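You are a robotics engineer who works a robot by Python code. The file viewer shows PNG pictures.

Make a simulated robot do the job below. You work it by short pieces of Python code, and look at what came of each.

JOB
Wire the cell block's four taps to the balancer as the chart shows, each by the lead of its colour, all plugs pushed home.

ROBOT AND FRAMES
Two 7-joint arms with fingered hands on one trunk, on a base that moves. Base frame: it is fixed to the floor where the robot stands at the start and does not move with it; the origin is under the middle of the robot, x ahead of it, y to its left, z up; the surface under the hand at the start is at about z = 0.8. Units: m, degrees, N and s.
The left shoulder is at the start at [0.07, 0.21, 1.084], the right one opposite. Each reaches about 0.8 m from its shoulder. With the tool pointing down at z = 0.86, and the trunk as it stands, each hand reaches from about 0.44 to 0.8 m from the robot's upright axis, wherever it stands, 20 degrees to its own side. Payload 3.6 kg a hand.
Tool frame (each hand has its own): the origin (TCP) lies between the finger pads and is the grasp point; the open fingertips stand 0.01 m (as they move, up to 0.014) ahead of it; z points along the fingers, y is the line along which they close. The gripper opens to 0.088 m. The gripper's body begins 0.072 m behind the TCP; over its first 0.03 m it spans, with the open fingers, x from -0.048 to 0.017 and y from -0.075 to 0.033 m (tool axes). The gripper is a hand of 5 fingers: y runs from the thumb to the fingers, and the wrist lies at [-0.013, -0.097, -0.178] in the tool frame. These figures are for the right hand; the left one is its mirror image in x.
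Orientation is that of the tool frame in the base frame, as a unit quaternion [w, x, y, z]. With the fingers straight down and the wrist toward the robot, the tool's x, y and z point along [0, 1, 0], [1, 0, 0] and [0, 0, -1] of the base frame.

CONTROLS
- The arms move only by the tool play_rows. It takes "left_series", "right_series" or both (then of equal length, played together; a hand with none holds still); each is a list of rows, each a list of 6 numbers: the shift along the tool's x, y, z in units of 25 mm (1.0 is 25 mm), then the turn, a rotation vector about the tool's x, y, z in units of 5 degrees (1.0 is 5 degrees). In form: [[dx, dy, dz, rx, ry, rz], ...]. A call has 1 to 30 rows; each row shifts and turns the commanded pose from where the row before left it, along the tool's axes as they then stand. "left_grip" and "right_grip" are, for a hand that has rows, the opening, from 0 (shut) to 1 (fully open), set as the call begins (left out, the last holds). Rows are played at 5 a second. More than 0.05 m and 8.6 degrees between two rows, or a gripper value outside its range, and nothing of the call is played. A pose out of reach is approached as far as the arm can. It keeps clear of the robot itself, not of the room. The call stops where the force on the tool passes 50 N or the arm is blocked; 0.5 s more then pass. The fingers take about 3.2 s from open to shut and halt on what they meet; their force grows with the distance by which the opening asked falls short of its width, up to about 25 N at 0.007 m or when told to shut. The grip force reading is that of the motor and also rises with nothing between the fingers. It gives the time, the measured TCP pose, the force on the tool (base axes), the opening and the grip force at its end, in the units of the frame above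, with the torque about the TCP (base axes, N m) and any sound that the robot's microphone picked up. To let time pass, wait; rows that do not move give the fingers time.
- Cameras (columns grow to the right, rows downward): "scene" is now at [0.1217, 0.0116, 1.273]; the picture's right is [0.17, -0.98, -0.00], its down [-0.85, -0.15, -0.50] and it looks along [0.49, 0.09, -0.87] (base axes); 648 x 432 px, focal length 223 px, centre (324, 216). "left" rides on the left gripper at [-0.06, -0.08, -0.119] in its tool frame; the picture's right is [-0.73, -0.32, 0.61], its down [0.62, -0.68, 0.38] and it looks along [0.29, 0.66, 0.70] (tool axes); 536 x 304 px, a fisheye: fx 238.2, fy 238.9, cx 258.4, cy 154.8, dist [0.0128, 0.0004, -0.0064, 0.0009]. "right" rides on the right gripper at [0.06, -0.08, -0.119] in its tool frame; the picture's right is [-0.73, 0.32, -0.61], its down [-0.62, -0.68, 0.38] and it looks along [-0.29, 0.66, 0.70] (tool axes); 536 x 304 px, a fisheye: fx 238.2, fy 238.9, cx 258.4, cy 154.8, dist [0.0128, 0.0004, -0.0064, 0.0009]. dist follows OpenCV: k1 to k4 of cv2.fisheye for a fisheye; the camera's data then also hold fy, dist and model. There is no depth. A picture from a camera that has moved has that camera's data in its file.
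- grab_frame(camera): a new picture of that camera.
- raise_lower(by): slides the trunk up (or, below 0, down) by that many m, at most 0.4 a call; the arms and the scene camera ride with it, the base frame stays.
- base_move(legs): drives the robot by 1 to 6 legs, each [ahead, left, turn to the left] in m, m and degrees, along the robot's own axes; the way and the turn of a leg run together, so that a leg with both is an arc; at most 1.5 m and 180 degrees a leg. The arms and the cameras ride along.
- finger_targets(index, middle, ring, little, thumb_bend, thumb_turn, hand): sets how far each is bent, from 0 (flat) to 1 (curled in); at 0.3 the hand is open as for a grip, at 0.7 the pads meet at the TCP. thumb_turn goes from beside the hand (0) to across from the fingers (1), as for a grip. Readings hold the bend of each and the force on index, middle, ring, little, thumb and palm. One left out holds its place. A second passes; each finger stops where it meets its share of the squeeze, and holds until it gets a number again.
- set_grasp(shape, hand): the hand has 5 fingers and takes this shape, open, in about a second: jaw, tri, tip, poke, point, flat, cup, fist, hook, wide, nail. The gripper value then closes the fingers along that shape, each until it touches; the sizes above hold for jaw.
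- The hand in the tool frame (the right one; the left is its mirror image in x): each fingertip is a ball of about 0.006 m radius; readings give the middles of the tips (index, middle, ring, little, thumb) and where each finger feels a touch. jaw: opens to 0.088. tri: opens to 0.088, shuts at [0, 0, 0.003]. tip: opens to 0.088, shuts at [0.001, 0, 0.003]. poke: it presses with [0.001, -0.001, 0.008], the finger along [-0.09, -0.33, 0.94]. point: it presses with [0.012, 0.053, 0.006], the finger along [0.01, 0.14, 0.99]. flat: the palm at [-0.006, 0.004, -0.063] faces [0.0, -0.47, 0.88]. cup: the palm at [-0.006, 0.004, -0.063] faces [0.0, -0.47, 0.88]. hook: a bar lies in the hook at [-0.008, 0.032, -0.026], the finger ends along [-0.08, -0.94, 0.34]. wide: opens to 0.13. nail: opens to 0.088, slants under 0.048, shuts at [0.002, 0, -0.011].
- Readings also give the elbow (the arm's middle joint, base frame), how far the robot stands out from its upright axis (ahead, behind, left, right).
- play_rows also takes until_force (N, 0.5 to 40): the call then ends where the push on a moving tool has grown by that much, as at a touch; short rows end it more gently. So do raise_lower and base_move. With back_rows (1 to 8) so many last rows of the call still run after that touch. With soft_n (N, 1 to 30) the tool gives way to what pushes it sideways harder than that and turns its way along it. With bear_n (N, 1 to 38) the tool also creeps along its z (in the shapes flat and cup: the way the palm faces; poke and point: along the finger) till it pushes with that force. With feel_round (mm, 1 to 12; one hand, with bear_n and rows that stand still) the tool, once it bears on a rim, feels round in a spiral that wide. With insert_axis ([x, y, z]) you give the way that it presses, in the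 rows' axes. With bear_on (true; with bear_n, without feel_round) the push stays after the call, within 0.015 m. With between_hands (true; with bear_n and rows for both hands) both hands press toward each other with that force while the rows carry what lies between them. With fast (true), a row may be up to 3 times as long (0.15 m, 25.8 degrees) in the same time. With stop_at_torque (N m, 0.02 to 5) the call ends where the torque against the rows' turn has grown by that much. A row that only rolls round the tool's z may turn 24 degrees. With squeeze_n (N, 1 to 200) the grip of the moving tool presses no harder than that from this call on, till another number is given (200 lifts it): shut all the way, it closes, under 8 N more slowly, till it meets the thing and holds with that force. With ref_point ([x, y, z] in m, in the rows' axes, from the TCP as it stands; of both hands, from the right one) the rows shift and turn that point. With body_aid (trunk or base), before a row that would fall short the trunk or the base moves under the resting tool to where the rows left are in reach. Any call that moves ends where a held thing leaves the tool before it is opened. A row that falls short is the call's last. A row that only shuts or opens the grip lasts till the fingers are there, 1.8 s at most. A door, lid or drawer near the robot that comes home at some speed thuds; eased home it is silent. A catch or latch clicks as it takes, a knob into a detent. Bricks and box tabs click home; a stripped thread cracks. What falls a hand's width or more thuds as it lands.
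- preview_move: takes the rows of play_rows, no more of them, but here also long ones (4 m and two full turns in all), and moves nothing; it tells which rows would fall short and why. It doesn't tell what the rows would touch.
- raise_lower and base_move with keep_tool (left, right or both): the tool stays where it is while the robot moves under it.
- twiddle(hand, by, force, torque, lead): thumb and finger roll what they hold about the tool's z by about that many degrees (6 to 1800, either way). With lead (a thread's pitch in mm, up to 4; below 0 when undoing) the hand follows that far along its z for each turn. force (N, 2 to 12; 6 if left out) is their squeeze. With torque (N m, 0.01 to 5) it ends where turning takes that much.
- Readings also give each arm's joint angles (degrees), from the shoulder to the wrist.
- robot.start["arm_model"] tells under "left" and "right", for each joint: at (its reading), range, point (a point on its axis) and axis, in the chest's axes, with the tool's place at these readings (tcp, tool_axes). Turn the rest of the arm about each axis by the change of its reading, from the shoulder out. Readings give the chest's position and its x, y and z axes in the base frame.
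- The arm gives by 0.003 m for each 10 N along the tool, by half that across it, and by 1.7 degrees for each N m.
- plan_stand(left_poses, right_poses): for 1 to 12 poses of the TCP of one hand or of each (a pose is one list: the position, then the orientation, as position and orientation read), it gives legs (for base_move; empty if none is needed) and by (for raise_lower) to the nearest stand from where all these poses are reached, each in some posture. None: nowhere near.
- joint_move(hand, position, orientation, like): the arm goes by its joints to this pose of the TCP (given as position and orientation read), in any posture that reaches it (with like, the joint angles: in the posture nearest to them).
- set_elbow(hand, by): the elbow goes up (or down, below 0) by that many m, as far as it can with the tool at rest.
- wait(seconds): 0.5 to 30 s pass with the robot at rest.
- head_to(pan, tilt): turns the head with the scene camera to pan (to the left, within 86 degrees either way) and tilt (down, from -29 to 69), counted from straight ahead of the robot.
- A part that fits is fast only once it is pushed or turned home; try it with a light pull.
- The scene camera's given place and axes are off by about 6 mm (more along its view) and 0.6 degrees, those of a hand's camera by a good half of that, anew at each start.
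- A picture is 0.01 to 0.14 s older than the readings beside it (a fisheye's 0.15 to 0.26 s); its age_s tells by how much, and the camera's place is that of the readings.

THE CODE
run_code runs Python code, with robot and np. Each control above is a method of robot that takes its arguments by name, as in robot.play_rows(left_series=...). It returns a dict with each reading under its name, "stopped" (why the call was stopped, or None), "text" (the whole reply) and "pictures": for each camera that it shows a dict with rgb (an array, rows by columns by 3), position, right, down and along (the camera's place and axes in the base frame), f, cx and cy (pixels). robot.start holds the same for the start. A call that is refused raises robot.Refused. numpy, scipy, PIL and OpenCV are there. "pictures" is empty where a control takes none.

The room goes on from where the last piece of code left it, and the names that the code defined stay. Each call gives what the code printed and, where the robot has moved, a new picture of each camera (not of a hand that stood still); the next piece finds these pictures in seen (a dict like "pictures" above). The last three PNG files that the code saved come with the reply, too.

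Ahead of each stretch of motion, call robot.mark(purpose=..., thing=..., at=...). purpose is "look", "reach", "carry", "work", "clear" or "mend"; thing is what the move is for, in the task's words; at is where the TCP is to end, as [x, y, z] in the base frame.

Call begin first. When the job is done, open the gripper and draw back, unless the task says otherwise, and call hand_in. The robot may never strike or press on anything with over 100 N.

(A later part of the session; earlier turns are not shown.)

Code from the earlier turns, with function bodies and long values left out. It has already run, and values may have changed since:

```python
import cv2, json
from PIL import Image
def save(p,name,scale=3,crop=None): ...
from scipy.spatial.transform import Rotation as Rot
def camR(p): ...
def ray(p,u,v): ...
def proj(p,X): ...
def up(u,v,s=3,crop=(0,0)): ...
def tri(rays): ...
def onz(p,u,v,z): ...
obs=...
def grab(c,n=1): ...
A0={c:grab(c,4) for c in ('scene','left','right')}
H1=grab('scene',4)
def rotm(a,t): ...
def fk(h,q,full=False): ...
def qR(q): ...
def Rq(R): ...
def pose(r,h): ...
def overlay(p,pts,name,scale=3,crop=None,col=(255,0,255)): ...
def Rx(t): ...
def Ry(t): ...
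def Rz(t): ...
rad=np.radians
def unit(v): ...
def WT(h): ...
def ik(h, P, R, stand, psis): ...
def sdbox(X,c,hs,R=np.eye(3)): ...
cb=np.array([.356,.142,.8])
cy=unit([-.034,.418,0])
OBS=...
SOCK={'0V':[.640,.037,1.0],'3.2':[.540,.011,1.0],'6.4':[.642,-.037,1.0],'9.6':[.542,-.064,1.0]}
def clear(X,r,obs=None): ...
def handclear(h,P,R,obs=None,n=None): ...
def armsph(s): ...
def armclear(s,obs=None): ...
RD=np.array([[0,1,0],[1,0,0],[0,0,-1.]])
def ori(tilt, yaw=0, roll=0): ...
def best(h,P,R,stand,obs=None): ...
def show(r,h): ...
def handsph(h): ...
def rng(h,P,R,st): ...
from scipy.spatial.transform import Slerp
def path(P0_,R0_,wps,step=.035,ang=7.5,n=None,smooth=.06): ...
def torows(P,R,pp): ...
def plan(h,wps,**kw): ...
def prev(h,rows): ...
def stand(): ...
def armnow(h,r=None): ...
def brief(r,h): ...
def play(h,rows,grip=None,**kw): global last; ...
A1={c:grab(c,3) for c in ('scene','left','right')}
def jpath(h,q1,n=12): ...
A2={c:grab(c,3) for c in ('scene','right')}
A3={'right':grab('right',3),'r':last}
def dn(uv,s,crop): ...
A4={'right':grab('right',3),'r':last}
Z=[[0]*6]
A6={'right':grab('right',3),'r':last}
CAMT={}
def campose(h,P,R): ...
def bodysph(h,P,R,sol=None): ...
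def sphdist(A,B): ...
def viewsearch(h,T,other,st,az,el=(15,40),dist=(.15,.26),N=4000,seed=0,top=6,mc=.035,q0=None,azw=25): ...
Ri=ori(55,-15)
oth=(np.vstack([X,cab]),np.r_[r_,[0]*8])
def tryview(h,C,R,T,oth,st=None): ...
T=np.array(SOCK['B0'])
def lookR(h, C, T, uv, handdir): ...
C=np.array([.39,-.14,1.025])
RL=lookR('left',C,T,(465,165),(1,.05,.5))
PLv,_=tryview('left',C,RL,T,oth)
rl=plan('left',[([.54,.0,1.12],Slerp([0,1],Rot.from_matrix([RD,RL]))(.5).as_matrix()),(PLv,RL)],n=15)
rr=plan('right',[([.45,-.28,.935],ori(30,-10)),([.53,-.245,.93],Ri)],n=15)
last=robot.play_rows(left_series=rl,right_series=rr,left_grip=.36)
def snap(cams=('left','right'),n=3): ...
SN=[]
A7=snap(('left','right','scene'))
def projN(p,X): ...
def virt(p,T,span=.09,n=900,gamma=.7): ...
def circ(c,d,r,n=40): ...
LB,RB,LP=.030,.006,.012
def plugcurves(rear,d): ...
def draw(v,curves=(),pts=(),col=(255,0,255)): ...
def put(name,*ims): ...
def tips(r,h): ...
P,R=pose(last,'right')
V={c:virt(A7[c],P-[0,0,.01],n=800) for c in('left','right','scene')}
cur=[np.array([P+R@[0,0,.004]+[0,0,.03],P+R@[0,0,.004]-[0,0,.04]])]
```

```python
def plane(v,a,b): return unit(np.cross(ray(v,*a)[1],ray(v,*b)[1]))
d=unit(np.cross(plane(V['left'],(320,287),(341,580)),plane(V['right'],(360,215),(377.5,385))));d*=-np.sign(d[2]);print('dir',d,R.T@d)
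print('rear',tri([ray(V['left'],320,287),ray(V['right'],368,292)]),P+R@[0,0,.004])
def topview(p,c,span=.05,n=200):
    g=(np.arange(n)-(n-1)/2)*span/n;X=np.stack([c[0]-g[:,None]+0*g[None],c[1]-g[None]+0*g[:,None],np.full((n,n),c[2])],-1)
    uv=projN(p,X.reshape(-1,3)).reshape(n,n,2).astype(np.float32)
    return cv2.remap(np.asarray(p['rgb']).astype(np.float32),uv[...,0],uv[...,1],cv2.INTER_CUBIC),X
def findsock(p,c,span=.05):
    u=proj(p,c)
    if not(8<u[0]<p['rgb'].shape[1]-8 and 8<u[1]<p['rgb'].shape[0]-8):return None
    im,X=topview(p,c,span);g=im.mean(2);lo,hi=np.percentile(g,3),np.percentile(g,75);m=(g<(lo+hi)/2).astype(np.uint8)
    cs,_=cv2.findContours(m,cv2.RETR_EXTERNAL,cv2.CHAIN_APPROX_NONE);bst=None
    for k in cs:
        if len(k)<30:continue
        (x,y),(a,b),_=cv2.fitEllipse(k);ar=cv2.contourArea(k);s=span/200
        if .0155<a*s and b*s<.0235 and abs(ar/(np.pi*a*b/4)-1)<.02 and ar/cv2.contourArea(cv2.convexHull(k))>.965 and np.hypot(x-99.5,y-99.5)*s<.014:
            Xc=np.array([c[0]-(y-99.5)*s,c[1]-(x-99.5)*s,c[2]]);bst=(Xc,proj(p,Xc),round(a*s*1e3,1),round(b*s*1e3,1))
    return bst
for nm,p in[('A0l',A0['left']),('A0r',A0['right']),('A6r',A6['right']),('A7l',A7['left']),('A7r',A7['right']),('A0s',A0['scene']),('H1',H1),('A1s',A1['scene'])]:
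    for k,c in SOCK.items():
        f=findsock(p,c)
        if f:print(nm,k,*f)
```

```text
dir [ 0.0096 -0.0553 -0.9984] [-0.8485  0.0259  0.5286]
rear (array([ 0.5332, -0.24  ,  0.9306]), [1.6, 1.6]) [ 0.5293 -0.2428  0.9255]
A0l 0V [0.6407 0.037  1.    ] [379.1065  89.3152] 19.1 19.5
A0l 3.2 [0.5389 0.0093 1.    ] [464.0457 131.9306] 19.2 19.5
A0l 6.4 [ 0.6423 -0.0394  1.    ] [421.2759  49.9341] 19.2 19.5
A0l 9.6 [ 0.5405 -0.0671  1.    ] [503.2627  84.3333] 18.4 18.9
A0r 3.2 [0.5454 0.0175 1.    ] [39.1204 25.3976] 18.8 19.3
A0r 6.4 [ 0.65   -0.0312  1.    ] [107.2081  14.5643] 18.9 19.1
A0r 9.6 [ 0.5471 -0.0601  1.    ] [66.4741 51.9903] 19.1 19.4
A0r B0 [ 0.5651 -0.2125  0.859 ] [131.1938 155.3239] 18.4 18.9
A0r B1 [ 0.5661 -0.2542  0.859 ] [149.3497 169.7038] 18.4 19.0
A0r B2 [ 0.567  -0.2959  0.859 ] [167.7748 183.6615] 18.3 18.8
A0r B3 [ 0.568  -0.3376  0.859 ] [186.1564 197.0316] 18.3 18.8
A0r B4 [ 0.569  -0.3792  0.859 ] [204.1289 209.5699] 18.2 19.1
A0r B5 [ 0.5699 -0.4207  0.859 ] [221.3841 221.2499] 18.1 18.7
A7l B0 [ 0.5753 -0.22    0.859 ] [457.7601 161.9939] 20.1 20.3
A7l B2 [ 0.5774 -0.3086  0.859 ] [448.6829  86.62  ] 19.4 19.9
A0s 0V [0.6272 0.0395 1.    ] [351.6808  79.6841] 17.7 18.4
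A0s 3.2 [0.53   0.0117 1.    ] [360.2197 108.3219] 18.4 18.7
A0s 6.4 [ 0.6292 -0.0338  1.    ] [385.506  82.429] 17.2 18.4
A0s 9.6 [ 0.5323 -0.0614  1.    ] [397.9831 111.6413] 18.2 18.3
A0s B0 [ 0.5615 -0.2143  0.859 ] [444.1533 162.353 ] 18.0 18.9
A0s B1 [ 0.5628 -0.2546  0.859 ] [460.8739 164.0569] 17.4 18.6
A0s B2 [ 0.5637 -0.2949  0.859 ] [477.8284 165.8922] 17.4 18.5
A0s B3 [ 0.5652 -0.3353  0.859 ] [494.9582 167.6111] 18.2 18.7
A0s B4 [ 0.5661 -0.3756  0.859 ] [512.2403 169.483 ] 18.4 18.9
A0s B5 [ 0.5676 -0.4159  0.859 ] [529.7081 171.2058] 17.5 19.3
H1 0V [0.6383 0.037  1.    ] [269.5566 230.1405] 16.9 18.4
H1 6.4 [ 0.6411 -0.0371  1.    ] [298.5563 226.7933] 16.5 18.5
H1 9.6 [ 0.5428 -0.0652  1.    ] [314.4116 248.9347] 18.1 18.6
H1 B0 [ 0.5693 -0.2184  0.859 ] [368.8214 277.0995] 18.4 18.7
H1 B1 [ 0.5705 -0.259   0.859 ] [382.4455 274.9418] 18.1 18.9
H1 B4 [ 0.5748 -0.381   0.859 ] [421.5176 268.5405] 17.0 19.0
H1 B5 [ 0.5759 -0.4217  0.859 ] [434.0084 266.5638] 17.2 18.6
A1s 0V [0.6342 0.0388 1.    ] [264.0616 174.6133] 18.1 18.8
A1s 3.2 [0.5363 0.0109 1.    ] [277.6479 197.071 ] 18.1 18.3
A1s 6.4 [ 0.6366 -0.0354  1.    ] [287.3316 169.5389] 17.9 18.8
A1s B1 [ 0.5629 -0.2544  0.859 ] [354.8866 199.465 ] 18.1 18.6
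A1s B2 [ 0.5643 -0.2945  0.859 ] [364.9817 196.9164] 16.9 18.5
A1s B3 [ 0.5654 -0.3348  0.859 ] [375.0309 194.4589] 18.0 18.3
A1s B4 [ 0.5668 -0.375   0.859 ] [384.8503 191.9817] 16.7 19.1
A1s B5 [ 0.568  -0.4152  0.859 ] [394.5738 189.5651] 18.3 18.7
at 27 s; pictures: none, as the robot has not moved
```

```python
from scipy.optimize import least_squares
VIEWS=[]  # (cam, pic, [(name or xyz, uv, sigma)])
def addview(cam,p,extra=(),socks=None,pc=None):
    o=list(extra)
    for k,c in SOCK.items():
        if socks is not None and k not in socks:continue
        f=findsock(pc or p,c)
        if f:o.append((k,f[1],.3 if cam=='scene' else .2))
    VIEWS.append((cam,p,o));return [x[0] for x in o if isinstance(x[0],str)]
def v2p(v,p,u,w): o,d=ray(v,u,w);return proj(p,p['position']+d)
addview('left',A0['left']);addview('right',A0['right']);addview('left',A1['left']);addview('right',A1['right'])
addview('scene',A0['scene']);addview('scene',H1);addview('scene',A1['scene'])
addview('right',A2['right'],[('p0',up(345,358,14,(145,170)),.4),(tips(A2['r'],'right')[0],up(820,455),1.5)])
addview('right',A3['right'],[('p0',up(301,488,8,(180,130)),.4),(tips(A3['r'],'right')[0],up(650,386,8,(180,130)),1.2)])
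addview('right',A4['right'],[('p0',up(488,525,10,(200,140)),.4),(tips(A4['r'],'right')[0],up(625,372,10,(200,140)),1.2)])
addview('right',A6['right'],[('B0',(265,26),1),('B1',(283,49),1),('B2',(300,72),1),('B3',(314,93),1)])
addview('left',A7['left'],[('B1',v2p(V['left'],A7['left'],303,564),.5),('B3',v2p(V['left'],A7['left'],706,378),.4),(tips(last,'right')[1],v2p(V['left'],A7['left'],385,392),2.5),(tips(last,'left')[0],up(768,535),1.2)])
addview('right',A7['right'],[('B0',v2p(V['right'],A7['right'],287,385),1),(tips(last,'left')[0],up(287,146),2),(tips(last,'left')[1],up(196,319),2),('9.6',up(123,424),.6)])
CAL={c:np.zeros(6) for c in('left','right','scene')}
def pert(p,e):
    q=dict(p);Rc=camR(p);M=Rc@Rot.from_rotvec(e[3:]).as_matrix();q.update(position=p['position']+Rc@e[:3],right=M[:,0],down=M[:,1],along=M[:,2]);return q
FREE={'p0':[.279,-.298,.806]}
def bundle(verbose=True):
    fk_=list(FREE)
    def unpack(x):
        cal={c:x[6*i:6*i+6] for i,c in enumerate(('left','right','scene'))};b=x[18:23];k=x[23:32]
        so={'B%d'%i:np.array([b[0]+i*b[3],b[1]+i*b[4],b[2]]) for i in range(6)}
        for i,nm in enumerate(('0V','3.2','6.4','9.6')):so[nm]=np.array([k[2*i],k[2*i+1],k[8]])
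        for i,nm in enumerate(fk_):so[nm]=np.array([x[32+2*i],x[33+2*i],FREE[nm][2]])
        return cal,so,x[32+2*len(fk_):].reshape(-1,6)
    def res(x,show=False):
        cal,so,nz=unpack(x);out=[cal['left']/([.003]*3+[.005]*3),cal['right']/([.003]*3+[.005]*3),cal['scene']/([.006]*3+[.009]*3),(nz/([.0007]*3+[.002]*3)).ravel()]
        for (cam,p,o),e in zip(VIEWS,nz):
            if not o:continue
            q=pert(p,cal[cam]+e);X=np.array([so[a[0]] if isinstance(a[0],str) else a[0] for a in o])
            rr=projN(q,X)-np.array([a[1] for a in o]);out.append((rr/np.array([a[2] for a in o])[:,None]).ravel())
            if show:print(cam,np.linalg.norm(rr,axis=1).round(1),(e*1000).round(1))
        return np.concatenate(out)
    x0=np.r_[np.zeros(18),.568,-.217,.86,.001,-.0415,.64,.037,.54,.011,.642,-.037,.542,-.064,1.0,np.array([FREE[k][:2] for k in fk_]).ravel(),np.zeros(6*len(VIEWS))]
    s=least_squares(res,x0,x_scale=.002,loss='soft_l1',f_scale=2);cal,so,nz=unpack(s.x)
    if verbose:res(s.x,True)
    sd=np.sqrt(np.diag(np.linalg.inv(s.jac.T@s.jac)))
    CAL.update(cal)
    for k in SOCK:SOCK[k]=so[k]
    print({k:(v*1000).round(1) for k,v in cal.items()},so,(sd[:32]*1000).round(1),sep='\n')
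bundle()
```

```text
left [0. 0. 0. 0.] [-0.1  0.  -0.1 -0.3  0.1 -0.4]
right [0.  0.  0.1 0.  0.  0.  0.  0.  0. ] [-0.2  0.1 -0.2 -0.6 -0.6 -0.3]
left [0. 0. 0. 0.] [-0.   0.  -0.1 -0.3  0.1 -0.3]
right [0.  0.  0.1 0.  0.  0.  0.  0.  0. ] [-0.2  0.1 -0.2 -0.6 -0.6 -0.3]
scene [0.1 0.1 0.  0.1 0.1 0.1 0.  0.  0.1 0. ] [ 0.1 -0.2 -0.1  1.   0.4 -0.1]
scene [0.1 0.1 0.1 0.1 0.  0.  0. ] [-0.1  0.   0.1 -0.2 -0.4  0.4]
scene [0.1 0.1 0.1 0.  0.1 0.  0.1 0. ] [-0.   0.1 -0.1 -0.7  0.2 -0.1]
right [0.2 0.5] [ 0.7 -0.3  0.3  0.5  1.1  0.1]
right [0.1 1.6] [-0.1 -0.4 -0.   0.5 -0.1 -0. ]
right [0.1 1.2] [ 0.   0.1 -0.1 -0.2  0.1  0. ]
right [0.3 0.  0.7 0.4] [ 0.  -0.1 -0.1  0.4  0.1  0. ]
left [0.2 0.3 3.8 1.  0.1 0. ] [ 0.1 -0.1  0.2  0.1  0.   0.1]
right [0.2 3.2 0.6 0.3] [-0.3  0.4  0.2 -0.3  0.1 -0.3]
{'left': array([-0.1, -1.9, -0.5, -3.1,  1.6, -3.9]), 'right': array([-1.3, -1.1, -0.9, -1.6,  0.6, -6.2]), 'scene': array([ -0.6,  -4.6, -10.2,   0.7,   2.9,   3.4])}
{'B0': array([ 0.5556, -0.214 ,  0.8754]), 'B1': array([ 0.5568, -0.254 ,  0.8754]), 'B2': array([ 0.5579, -0.2939,  0.8754]), 'B3': array([ 0.559 , -0.3339,  0.8754]), 'B4': array([ 0.5602, -0.3739,  0.8754]), 'B5': array([ 0.5613, -0.4138,  0.8754]), '0V': array([0.6375, 0.0377, 1.0064]), '3.2': array([0.5384, 0.01  , 1.0064]), '6.4': array([ 0.6396, -0.037 ,  1.0064]), '9.6': array([ 0.5404, -0.0648,  1.0064]), 'p0': array([ 0.2786, -0.2962,  0.806 ])}
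[1.1 1.  1.1 3.4 3.9 3.1 0.8 0.8 1.  2.6 3.  2.5 1.7 2.  1.6 3.1 2.7 2.5 0.9 0.6 0.9 0.1 0.1 1.1 0.8 0.9 0.7 1.  0.8 0.8 0.7 0.7]
at 27 s; pictures: none, as the robot has not moved
```

```python
def cc(d,c): return pert(d[c],CAL[c])
s_=cc(A0,'scene');r0=cc(A0,'right');l0=cc(A0,'left')
for k in('bal_nl','bal_nr','bal_fl','bal_fr','blk_nl','blk_fl','blk_fr','blk_nr','base_nl','base_nr','tab_fr','chart_tr','chartbase_fr','yelR','redR','bluR','bluL'):
    print(k,*tri([ray(cc(A0,c),*up(*uv)) for c,uv in obs[k].items()]))
for k,uv in[('yelL',(770,553)),('redL',(803,636))]:print(k,onz(l0,*up(*uv),.806))
for uv in [(1505,942),(1940,850)]: print('wall',onz(pert(H1,CAL['scene']),*up(*uv),0))
def vray(v,d,c,u,w): return ray(cc(d,c),*v2p(v,d[c],u,w))
rear,e=tri([vray(V['left'],A7,'left',320,287),vray(V['right'],A7,'right',368,292)]);print(rear,e,R.T@(rear-P))
def online(o,dr,a,d): # point on line a+t d nearest to ray
    t=np.linalg.lstsq(np.stack([d,-dr],1),o-a,rcond=None)[0];return t[0],np.linalg.norm(a+t[0]*d-o-t[1]*dr)
for uv in[(320,287),(334,487),(341,582)]:print(online(*vray(V['left'],A7,'left',*uv),rear,d))
```

```text
bal_nl [ 0.5019 -0.1879  0.8694] [0.0, 0.0]
bal_nr [ 0.5101 -0.4469  0.8685] [0.5, 0.5]
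bal_fl [ 0.6391 -0.1838  0.8707] [0.9, 0.9]
bal_fr [ 0.6479 -0.4431  0.8699] [1.1, 1.1]
blk_nl [0.4958 0.0632 1.0037] [0.2, 0.2]
blk_fl [0.6709 0.0669 1.0033] [0.3, 0.3]
blk_fr [ 0.6722 -0.0905  1.006 ] [0.6, 0.8, 1.3]
blk_nr [ 0.5007 -0.0955  1.0047] [0.1, 0.1]
base_nl [0.4818 0.0947 0.805 ] [1.2, 1.2]
base_nr [ 0.4881 -0.1283  0.8082] [0.4, 0.4]
tab_fr [ 0.8386 -0.527   0.8042] [1.7, 1.7]
chart_tr [0.5076 0.1552 1.0641] [0.4, 0.4]
chartbase_fr [0.5474 0.1585 0.8032] [0.6, 0.6]
yelR [ 0.8041 -0.3127  0.81  ] [1.3, 1.2, 0.6]
redR [ 0.7427 -0.3081  0.8126] [2.4, 2.3, 0.3]
bluR [ 0.7751 -0.4391  0.8109] [1.7, 1.7]
bluL [0.7642 0.1909 0.8069] [0.8, 0.8]
yelL [0.8006 0.3189 0.806 ]
redL [0.7221 0.3203 0.806 ]
wall [ 0.8837 -1.3639  0.    ]
wall [ 0.9149 -2.7051  0.    ]
[ 0.5312 -0.2402  0.9326] [0.5, 0.5] [0.0076 0.0012 0.0024]
(np.float64(-0.0004893436325501248), np.float64(0.00032132174782309713))
(np.float64(0.026166174720391996), np.float64(0.00023665112249695482))
(np.float64(0.04028274400747473), np.float64(0.00014997719273568877))
at 27 s; pictures: none, as the robot has not moved
```

```python
OBS['bal']=(np.array([.575,-.3155,.8355]),np.array([.07,.131,.0355]),Rz(rad(1.6)))
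OBS['block']=(np.array([.585,-.014,.902]),np.array([.089,.088,.102]),Rz(rad(1.6)))
ct=np.array([.5076,.155,1.064]);cu=unit(ct-cb);cu=unit(cu-cy*(cu@cy));OBS['chart']=((cb+ct)/2+cy*.21,np.array([.153,.21,.003]),np.stack([cu,cy,np.cross(cu,cy)],1))
dT=R.T@d;tipT=R.T@(rear+.0405*d-P);print(tipT,dT)
def upright(R,dT):
    d=R@dT;ax=np.cross(d,[0,0,-1]);return rotm(ax,np.arctan2(np.linalg.norm(ax),-d[2]))@R
R1=upright(R,dT);P1=SOCK['B0']+[0,0,.006]-R1@tipT;print(P1)
play('right',plan('right',[(P1,R1)],n=5))
def look(h,T,cams=('left','right'),span=.07,name='a.png',extra=()):
    global V,D_
    D_=snap(cams);P,R=pose(last,h)
    V={c:virt(cc(D_,c),np.array(T)+[0,0,.018],span=span*(1.5 if c==h else 1),n=800) for c in cams}
    cur=[np.array([T,np.array(T)+[0,0,.055]])]+list(extra)
    put(name,*[draw(V[c],cur,[P+R@tipT,P+R@(tipT-.0405*dT)]) for c in cams[:2]])
    if len(cams)>2:put('b.png',draw(V[cams[2]],cur,[P+R@tipT,P+R@(tipT-.0405*dT)]))
    print('tip-target',(P+R@tipT-T)*1000)
look('right',SOCK['B0'])
```

```text
[-0.0268  0.0022  0.0238] [-0.8485  0.0259  0.5286]
[ 0.5528 -0.2195  0.9168]
rows 5 hand clearance (0.027, 'bal', 18)
t 28.4 right P [ 0.554  -0.219   0.9172] F [0.1, -0.2, -0.6] open 0.0072 grip 14.5 ff [13.0, 0.1, 0.1, 0.1, 12.4, 0.0] q [6.4, 23.3, -3.6, 79.4, 77.4, -39.5, 7.0] chest [0.003, -0.001, 1.3338] arm (0.1, 'bal', 0) stopped None
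   > right_touch: [[0.0015, 0.005, 0.0042], -, -, -, [0.0003, -0.0074, 0.0033]]
   > right joints allow a turn about the tool's z of: [130.0, -60.0]
tip-target [1.1382 0.4012 6.3848]
at 28 s; pictures: scene, right, a.png
```

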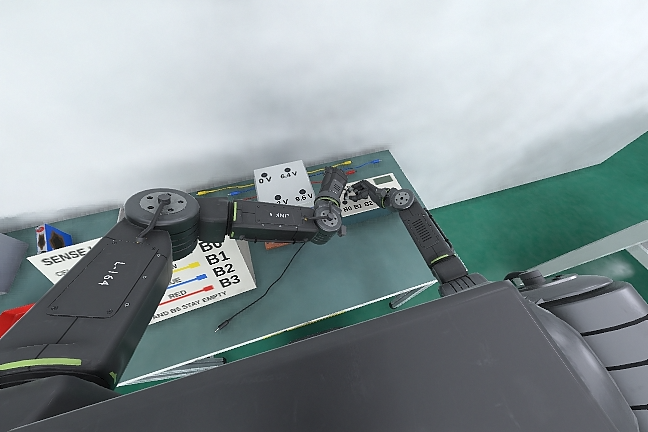

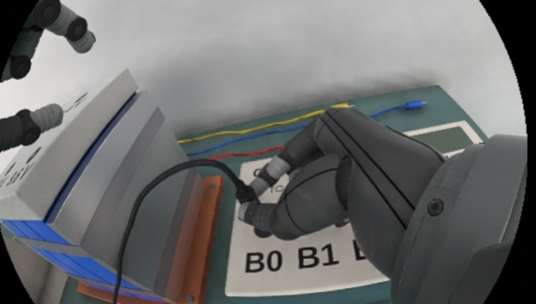

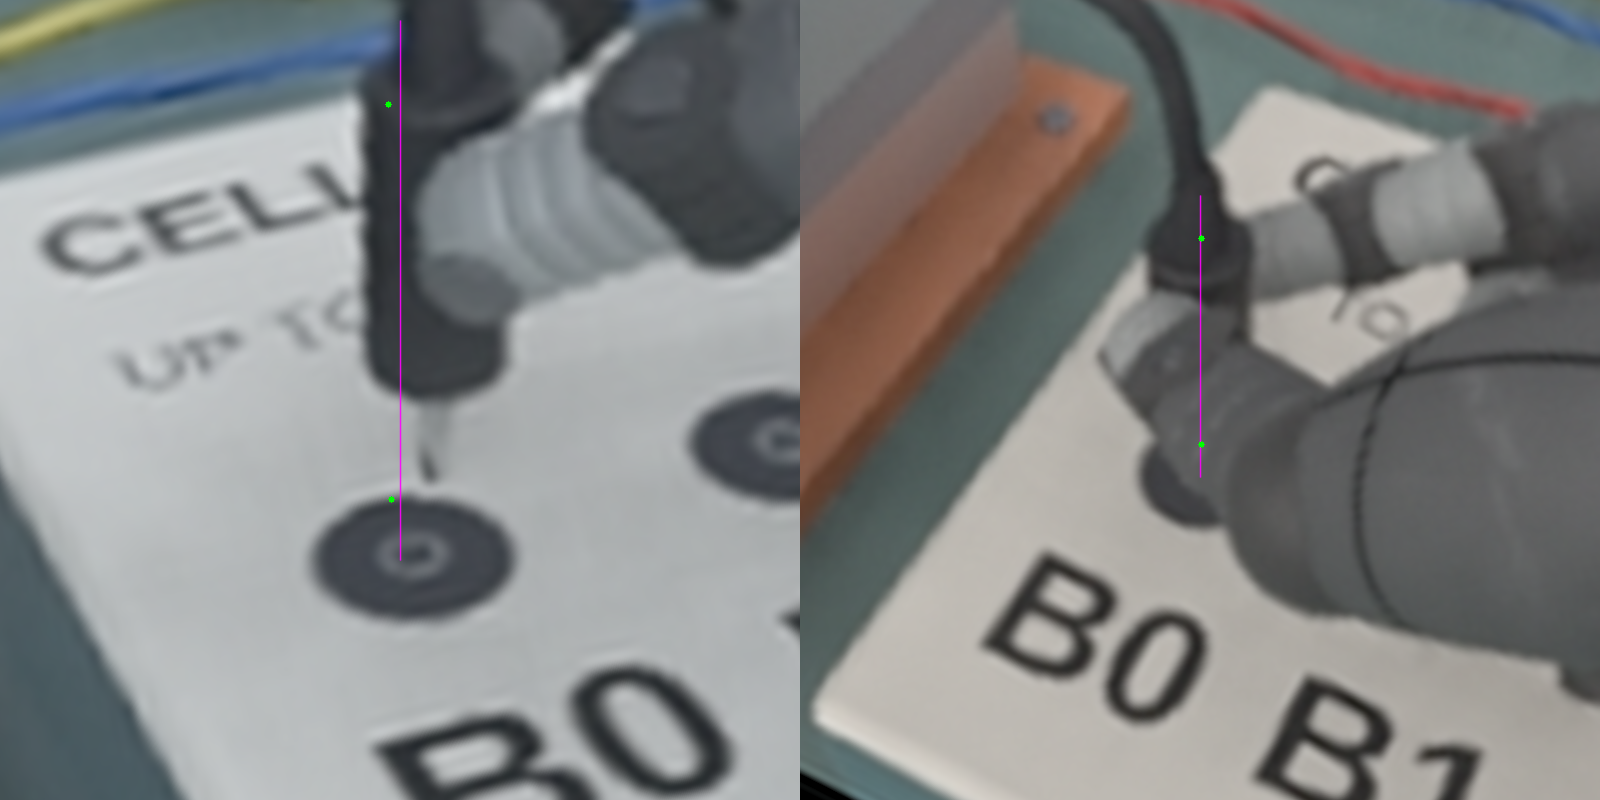

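```python
def shift(h,dv,n=1):
    R=pose(last,h)[1];return [[float(x) for x in R.T@np.array(dv)/1000/n/.025]+[0,0,0] for i in range(n)]
robot.mark(purpose="work",thing="push the black lead's plug into B0",at=[.556,-.218,.897])
play('right',shift('right',[2.0,1.1,-3],2)+shift('right',[0,0,-10],10),until_force=1.5)
look('right',SOCK['B0'])
```

```text
t 31.0 right P [ 0.5565 -0.2175  0.9098] F [0.2, -0.4, 1.3] open 0.0072 grip 14.5 ff [13.0, 0.1, 0.0, 0.0, 12.7, 0.1] q [7.3, 22.4, -3.8, 77.0, 78.4, -39.1, 4.5] chest [0.0028, -0.001, 1.3338] arm (0.092, 'bal', 0) stopped stopped in row 11 (right hand): the force on the tool changed by as much as was asked; the commanded pose now lies on the row's line, as far along as the tool got
   > right_touch: [[0.001, 0.006, 0.0038], -, -, -, [0.0016, -0.0058, 0.0031]]
   > right joints allow a turn about the tool's z of: [120.0, -60.0]
   > stopped in row 11 (right hand): the force on the tool changed by as much as was asked; the commanded pose now lies on the row's line, as far along as the tool got
tip-target [ 3.6382  1.9012 -1.0152]
at 31 s; pictures: scene, right, a.png
```

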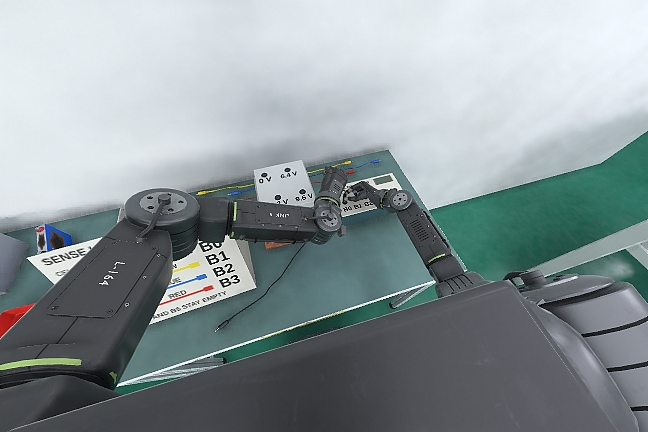

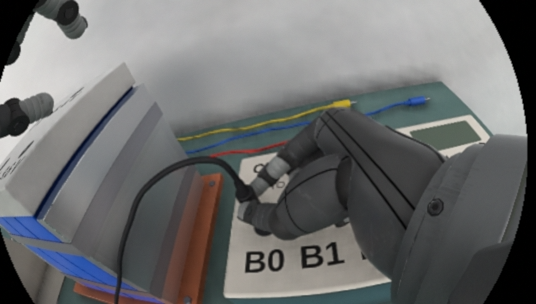

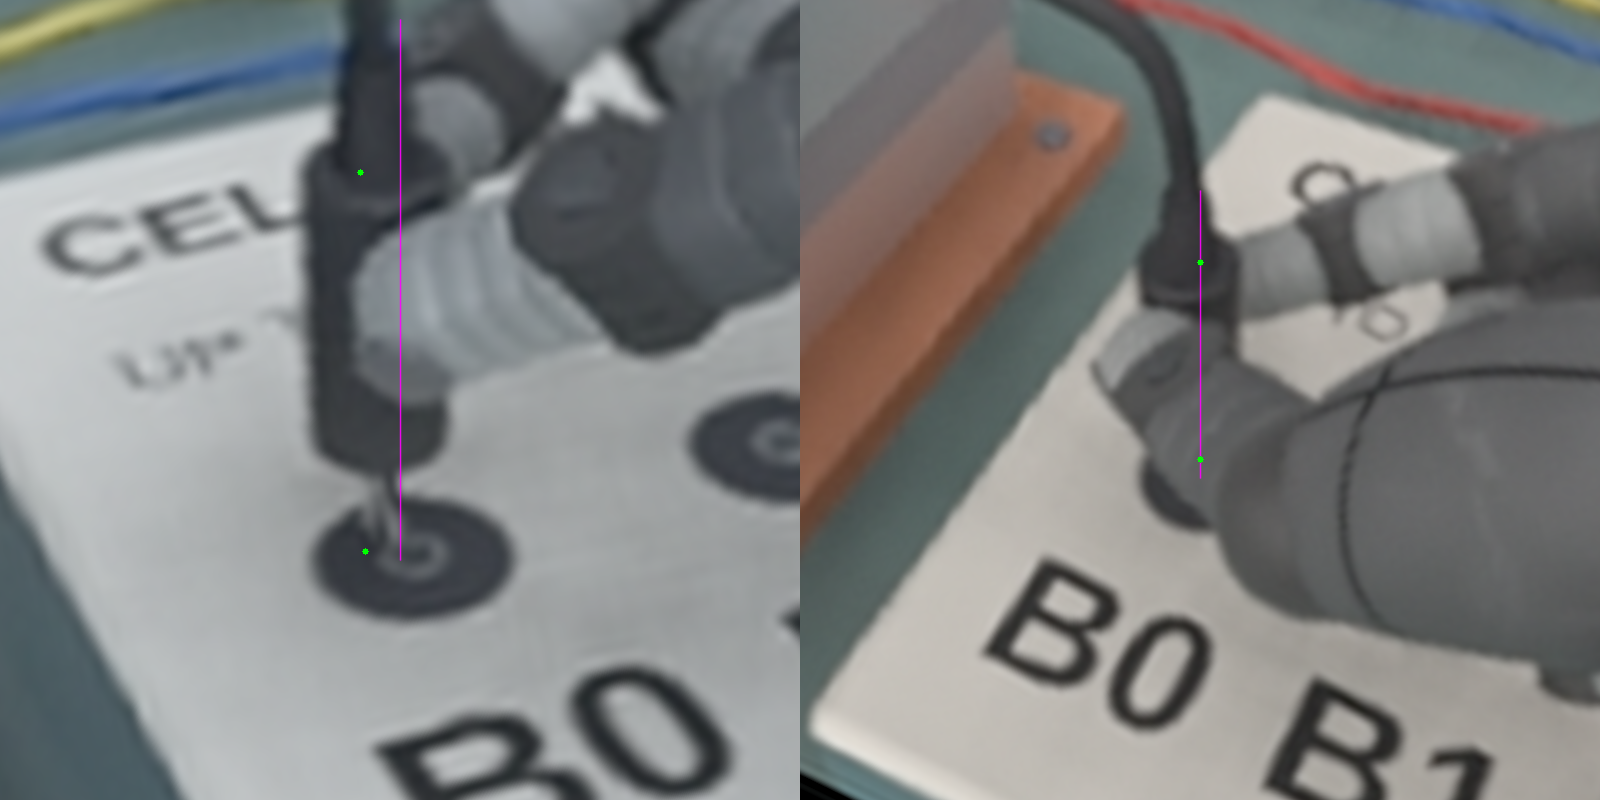

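```python
def fkpose(r,h):
    P,T=fk(h,r[h+'_joint angles']);Rc=np.array(r['chest axes']).T;return Rc@P+r['chest position'],Rc@T
for s in SN:
    r=s['r'];P,R=pose(r,'right');Pf,Rf=fkpose(r,'right');Pc=s['right']['position']-R@CAMT['right'][0]
    print(P,Pf,Pc,np.degrees(Rot.from_matrix(Rf@R.T).as_rotvec()).round(2),s['left']['position'],r['left_position'],r['chest position'],r['chest axes'][0])
```

```text
[ 0.5284 -0.246   0.9278] [ 0.5263 -0.2451  0.9294] [ 0.5279 -0.2465  0.928 ] [ 0.08 -0.17  0.09] [ 0.389  -0.1392  1.0237] [0.5444, -0.1519, 1.037] [0.0027, -0.0011, 1.3338] [1.0, 0.0, -0.0024]
[ 0.554  -0.219   0.9172] [ 0.5508 -0.2189  0.9194] [ 0.5524 -0.2198  0.9169] [ 0.07 -0.21 -0.02] [ 0.389  -0.1393  1.0237] [0.5444, -0.152, 1.037] [0.003, -0.001, 1.3338] [1.0, 0.0, -0.0027]
[ 0.5565 -0.2175  0.9098] [ 0.5538 -0.2169  0.9115] [ 0.5544 -0.2174  0.9096] [-0.   -0.33  0.  ] [ 0.389  -0.1394  1.0236] [0.5444, -0.1521, 1.0369] [0.0028, -0.001, 1.3338] [1.0, 0.0, -0.0026]
at 31 s; pictures: none, as the robot has not moved
```

```python
play('right',shift('right',[-.9,-1.2,1.2])+shift('right',[-.9,-1.15,0])+Z+shift('right',[0,0,-12],10),until_force=3)
last=robot.wait(seconds=.5);brief(last,'right')
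look('right',SOCK['B0'])
```

```text
t 33.8 right P [ 0.5538 -0.2206  0.9047] F [1.3, -0.1, 0.6] open 0.0063 grip 24.8 ff [22.7, 0.0, 0.0, 0.1, 21.3, 0.0] q [7.1, 22.2, -3.5, 76.0, 79.6, -39.1, 2.7] chest [0.003, -0.0011, 1.3337] arm (0.09, 'bal', 0) stopped stopped in row 11 (right hand): the force on the tool changed by as much as was asked; the commanded pose now lies on the row's line, as far along as the tool got
   > right_touch: [[0.001, 0.0058, 0.0033], -, -, -, [0.0017, -0.007, 0.0037]]
   > right joints allow a turn about the tool's z of: [120.0, -60.0]
   > stopped in row 11 (right hand): the force on the tool changed by as much as was asked; the commanded pose now lies on the row's line, as far along as the tool got
t 34.3 right P [ 0.5534 -0.2203  0.9048] F [0.4, 0.2, -0.2] open 0.0063 grip 24.9 ff [23.0, 0.1, 0.0, 0.1, 21.1, 0.1] q [7.0, 22.2, -3.5, 76.1, 79.5, -39.1, 2.7] chest [0.003, -0.0011, 1.3338] arm (0.09, 'bal', 0) stopped None
   > left_mean force: [-0.03, -0.19, -0.11]
   > right_mean force: [0.8, -0.72, -0.19]
   > right_touch: [[0.0005, 0.0064, 0.0032], -, -, -, [0.0019, -0.0064, 0.0029]]
tip-target [ 0.6323 -0.9146 -6.0102]
at 34 s; pictures: scene, right, a.png
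```

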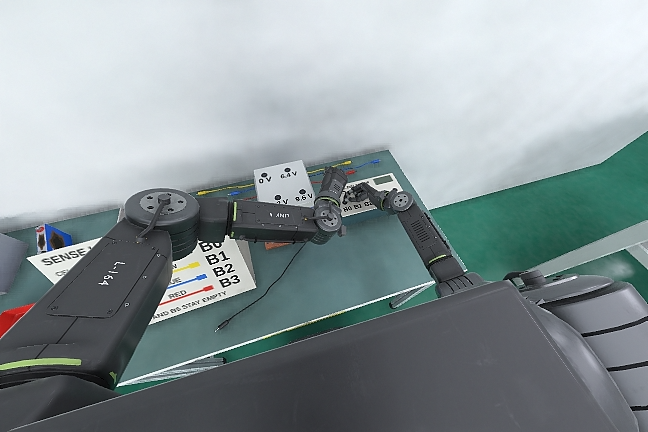

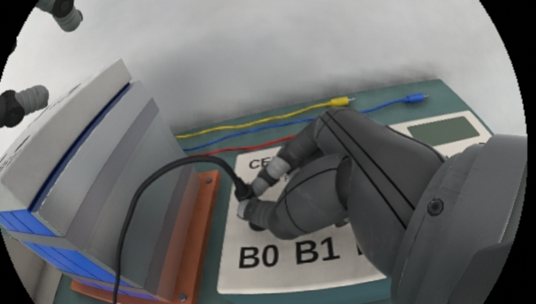

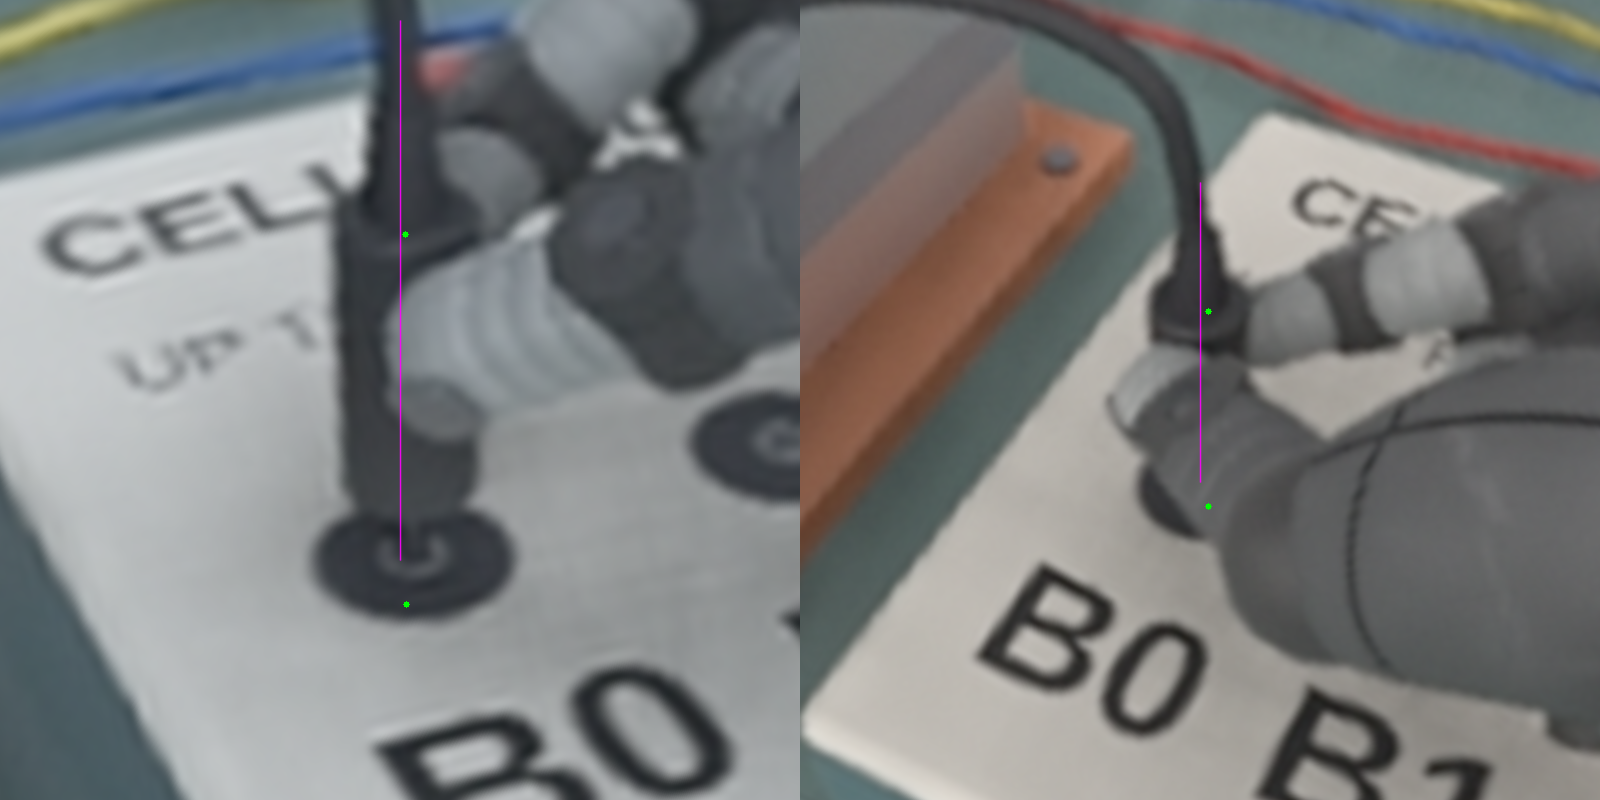

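```python
play('right',shift('right',[0,0,-15],10)+Z*2,until_force=18)
look('right',SOCK['B0'])
```

```text
t 37.3 right P [ 0.5543 -0.224   0.8926] F [0.6, -3.1, 2.2] open 0.0058 grip 4.7 ff [0.0, 0.1, 0.0, 2.5, 0.0, 0.0] q [7.6, 21.5, -3.0, 73.2, 81.1, -38.7, -1.0] chest [0.0028, -0.0012, 1.3337] arm (0.083, 'bal', 0) stopped stopped in row 11 (right hand): the held thing left the tool; the commanded pose is now the measured one
   > right_touch: [-, -, -, [-0.0433, 0.0116, -0.0346], -]
   > right joints allow a turn about the tool's z of: [120.0, -50.0]
   > stopped in row 11 (right hand): the held thing left the tool; the commanded pose is now the measured one
tip-target [  1.6169  -4.9284 -18.2496]
at 37 s; pictures: scene, right, a.png
```

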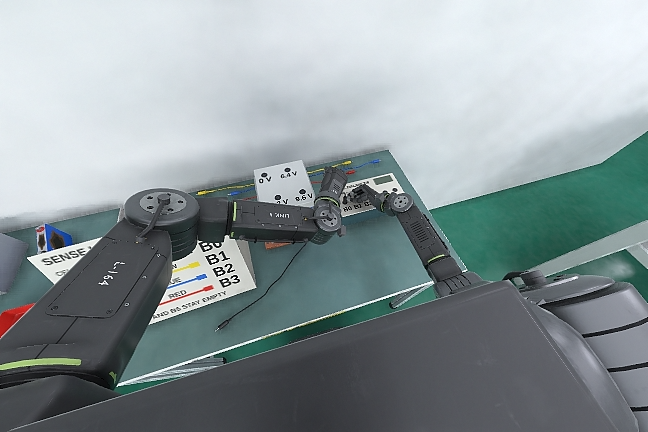

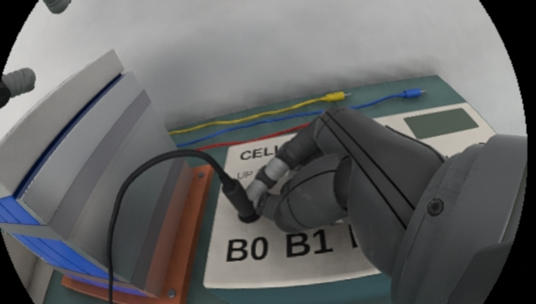

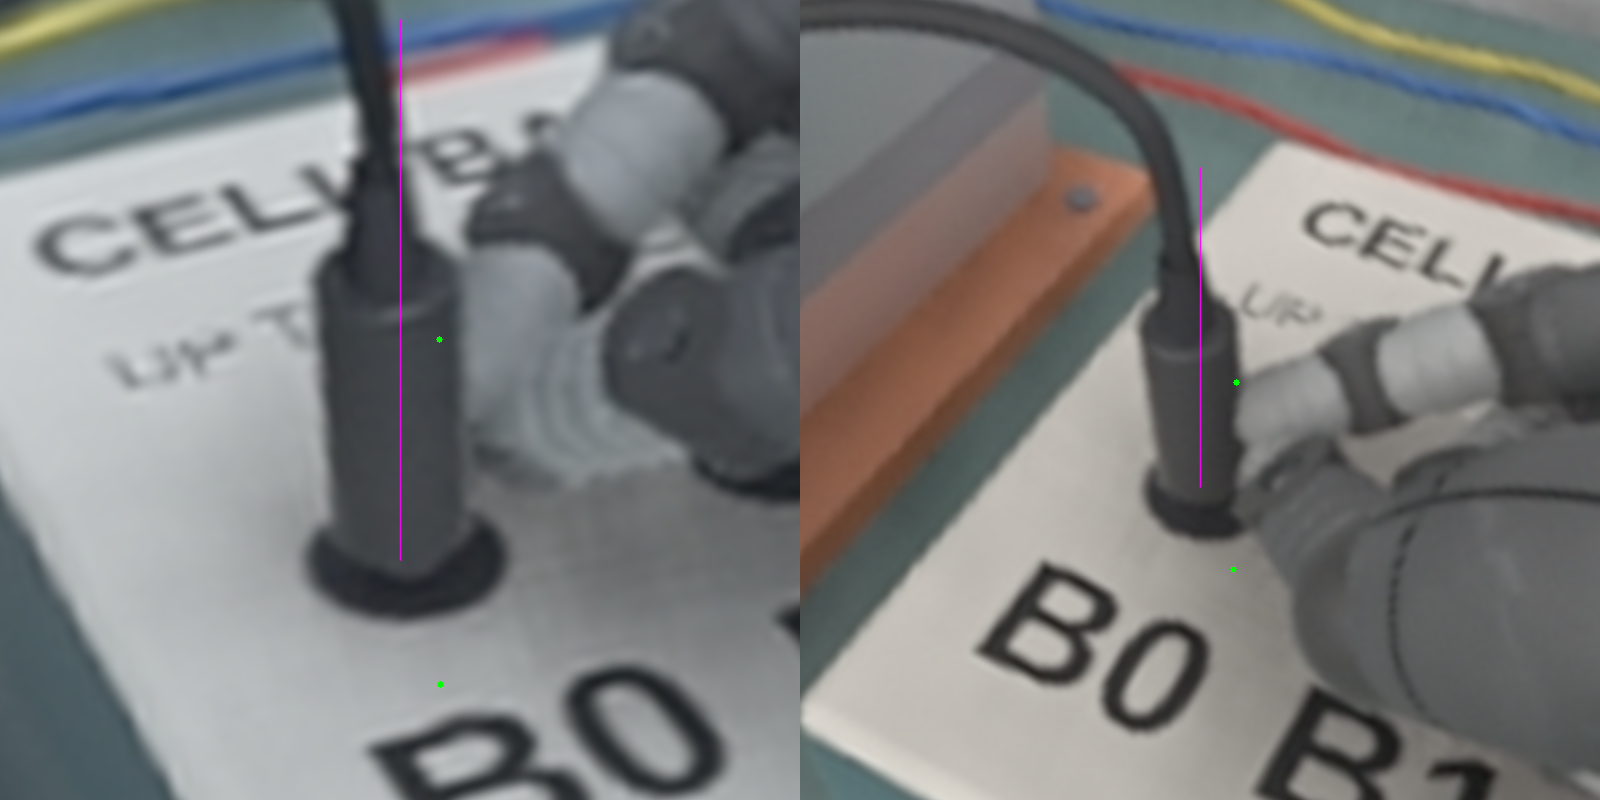

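```python
robot.mark(purpose="mend",thing="grip the black plug anew and push it home in B0",at=[.556,-.216,.897])
P,R=pose(last,'right');Pg=np.array([SOCK['B0'][0],SOCK['B0'][1],.8995])-R1@[.001,0,.002];print(Pg)
play('right',plan('right',[([.554,-.2245,.9005],R1)],n=4),grip=.3)
play('right',plan('right',[(Pg,R1)],n=2)+Z*2)
look('right',SOCK['B0']);print(last['right_fingertips'])
```

```text
[ 0.555  -0.2162  0.8997]
rows 4 hand clearance (0.005, 'bal', 18)
t 38.5 right P [ 0.5528 -0.2254  0.9001] F [0.0, -0.3, -0.1] open 0.024 grip 0.1 ff [0.0, 0.1, 0.1, 0.0, 0.0, 0.1] q [7.2, 21.9, -2.8, 74.6, 81.2, -39.2, 0.4] chest [0.0029, -0.0012, 1.3338] arm (0.087, 'bal', 0) stopped None
   > right joints allow a turn about the tool's z of: [120.0, -50.0]
rows 2 hand clearance (0.01, 'bal', 18)
t 39.5 right P [ 0.5544 -0.2157  0.8995] F [-0.5, -0.2, -0.1] open 0.0241 grip 0.1 ff [0.1, 0.0, 0.1, 0.1, 0.1, 0.1] q [7.5, 21.4, -3.7, 74.8, 79.7, -38.8, 2.2] chest [0.0028, -0.0011, 1.3338] arm (0.085, 'bal', 0) stopped None
   > left_mean force: [-0.42, -0.17, 0.02]
   > right_mean force: [0.21, 0.06, 0.37]
   > right joints allow a turn about the tool's z of: [120.0, -50.0]
tip-target [  1.4778   3.9955 -11.2738]
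[[-0.0002, 0.0187, 0.004], [-0.0071, -0.0035, -0.0392], [-0.0206, -0.0062, -0.0473], [-0.0301, -0.0061, -0.0515], [-0.0006, -0.0198, 0.0029]]
at 40 s; pictures: scene, right, a.png
```

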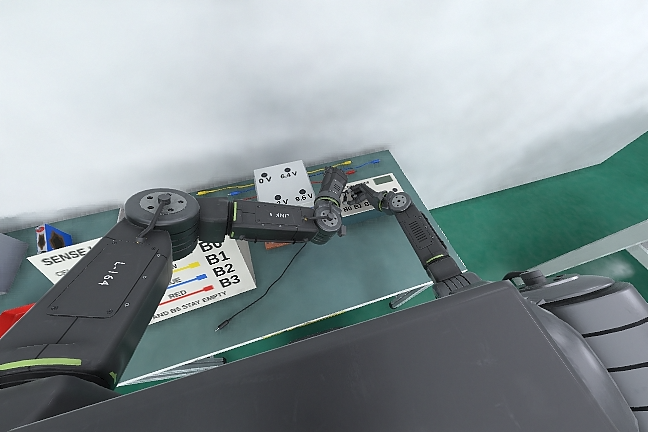

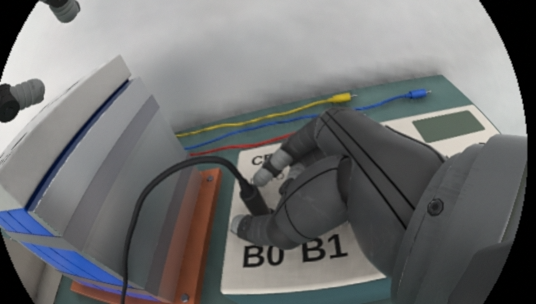

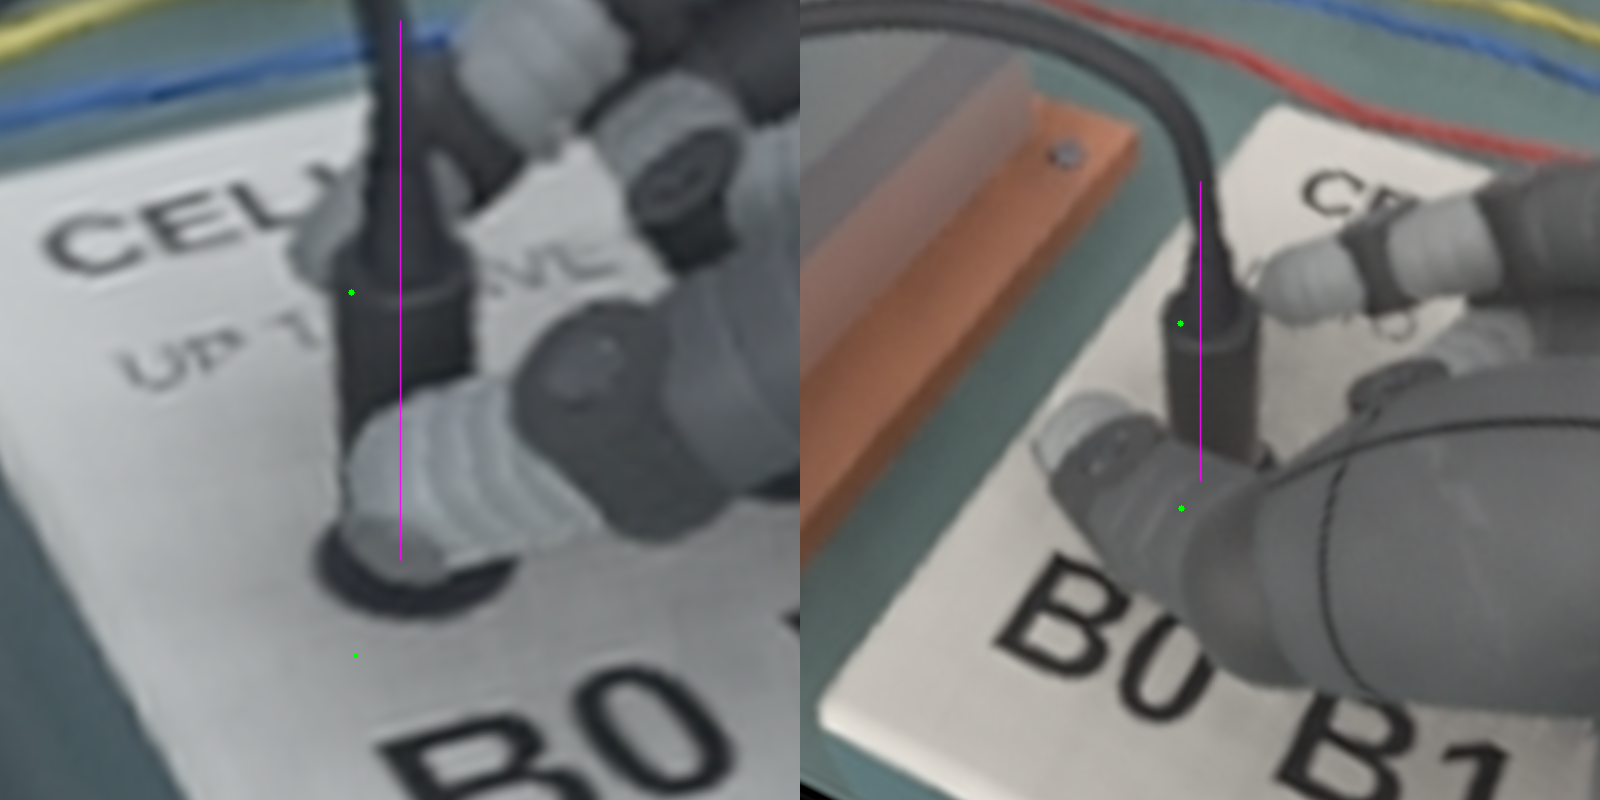

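```python
play('right',shift('right',[0,0,2])+Z*4,grip=0);print(last['right_fingertips'])
def mini(r,h): print(r['time_s'],r[h+'_position'],'F',r.get(h+'_mean force',r[h+'_contact_force']),'op',r[h+'_opening'],'ff',r[h+'_finger forces'],r['stopped'],[l for l in r['text'].split('\n') if 'sound' in l or 'heard' in l or 'click' in l])
def playq(h,rows,**kw):
    global last
    last=robot.play_rows(**{h+'_series':rows},**kw);mini(last,h);return last
for i in range(6):
    playq('right',shift('right',[0,0,-1])+Z*2)
    if last['right_mean force'][2]>14 or last['stopped']:break
look('right',SOCK['B0']);print(last['right_fingertips'],last.get('right_touch'))
```

```text
t 41.1 right P [ 0.5561 -0.2108  0.9   ] F [0.8, 5.6, 0.0] open 0.0041 grip 24.8 ff [20.5, 0.0, 0.1, 0.0, 20.4, 0.1] q [7.6, 21.3, -3.9, 75.1, 79.2, -38.8, 2.8] chest [0.0033, -0.0012, 1.3341] arm (0.086, 'bal', 0) stopped None
   > left_mean force: [0.23, -0.03, 0.2]
   > right_mean force: [0.18, 2.17, 0.41]
   > right_touch: [[0.001, 0.0039, -0.0027], -, -, -, [-0.0007, -0.0058, -0.0028]]
   > right joints allow a turn about the tool's z of: [120.0, -50.0]
[[0.0014, 0.0033, 0.0018], [-0.006, -0.0031, -0.0458], [-0.0197, -0.0052, -0.0501], [-0.0295, -0.0065, -0.0563], [-0.0005, -0.0071, 0.0003]]
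41.9 [0.556, -0.2107, 0.8999] F [1.37, 6.35, 0.11] op 0.0039 ff [21.5, 0.0, 0.0, 0.0, 20.2, 0.0] None []
42.6 [0.5559, -0.2107, 0.8996] F [2.33, 6.38, 2.61] op 0.0039 ff [22.1, 0.1, 0.0, 0.0, 20.3, 0.1] None []
43.3 [0.5553, -0.2111, 0.9007] F [2.15, 7.17, 4.07] op 0.0039 ff [22.3, 0.1, 0.0, 0.0, 20.4, 0.0] None []
44.0 [0.5554, -0.211, 0.9002] F [2.11, 6.32, 6.81] op 0.0039 ff [22.9, 0.0, 0.0, 0.0, 20.6, 0.1] None []
44.7 [0.556, -0.2115, 0.8994] F [2.09, 6.77, 7.79] op 0.0039 ff [23.0, 0.1, 0.0, 0.0, 20.6, 0.0] None []
45.4 [0.5564, -0.2096, 0.8985] F [2.33, 6.64, 9.51] op 0.0039 ff [23.4, 0.0, 0.0, 0.1, 20.6, 0.0] None []
tip-target [  3.6066  10.0812 -12.266 ]
[[0.002, 0.0034, 0.0019], [-0.007, -0.0025, -0.0499], [-0.0211, -0.0048, -0.0537], [-0.0308, -0.0062, -0.0588], [0.0022, -0.0059, 0.0018]] [[0.0015, 0.0045, -0.0037], None, None, None, [0.0005, -0.0061, -0.0053]]
at 45 s; pictures: scene, right, a.png
```

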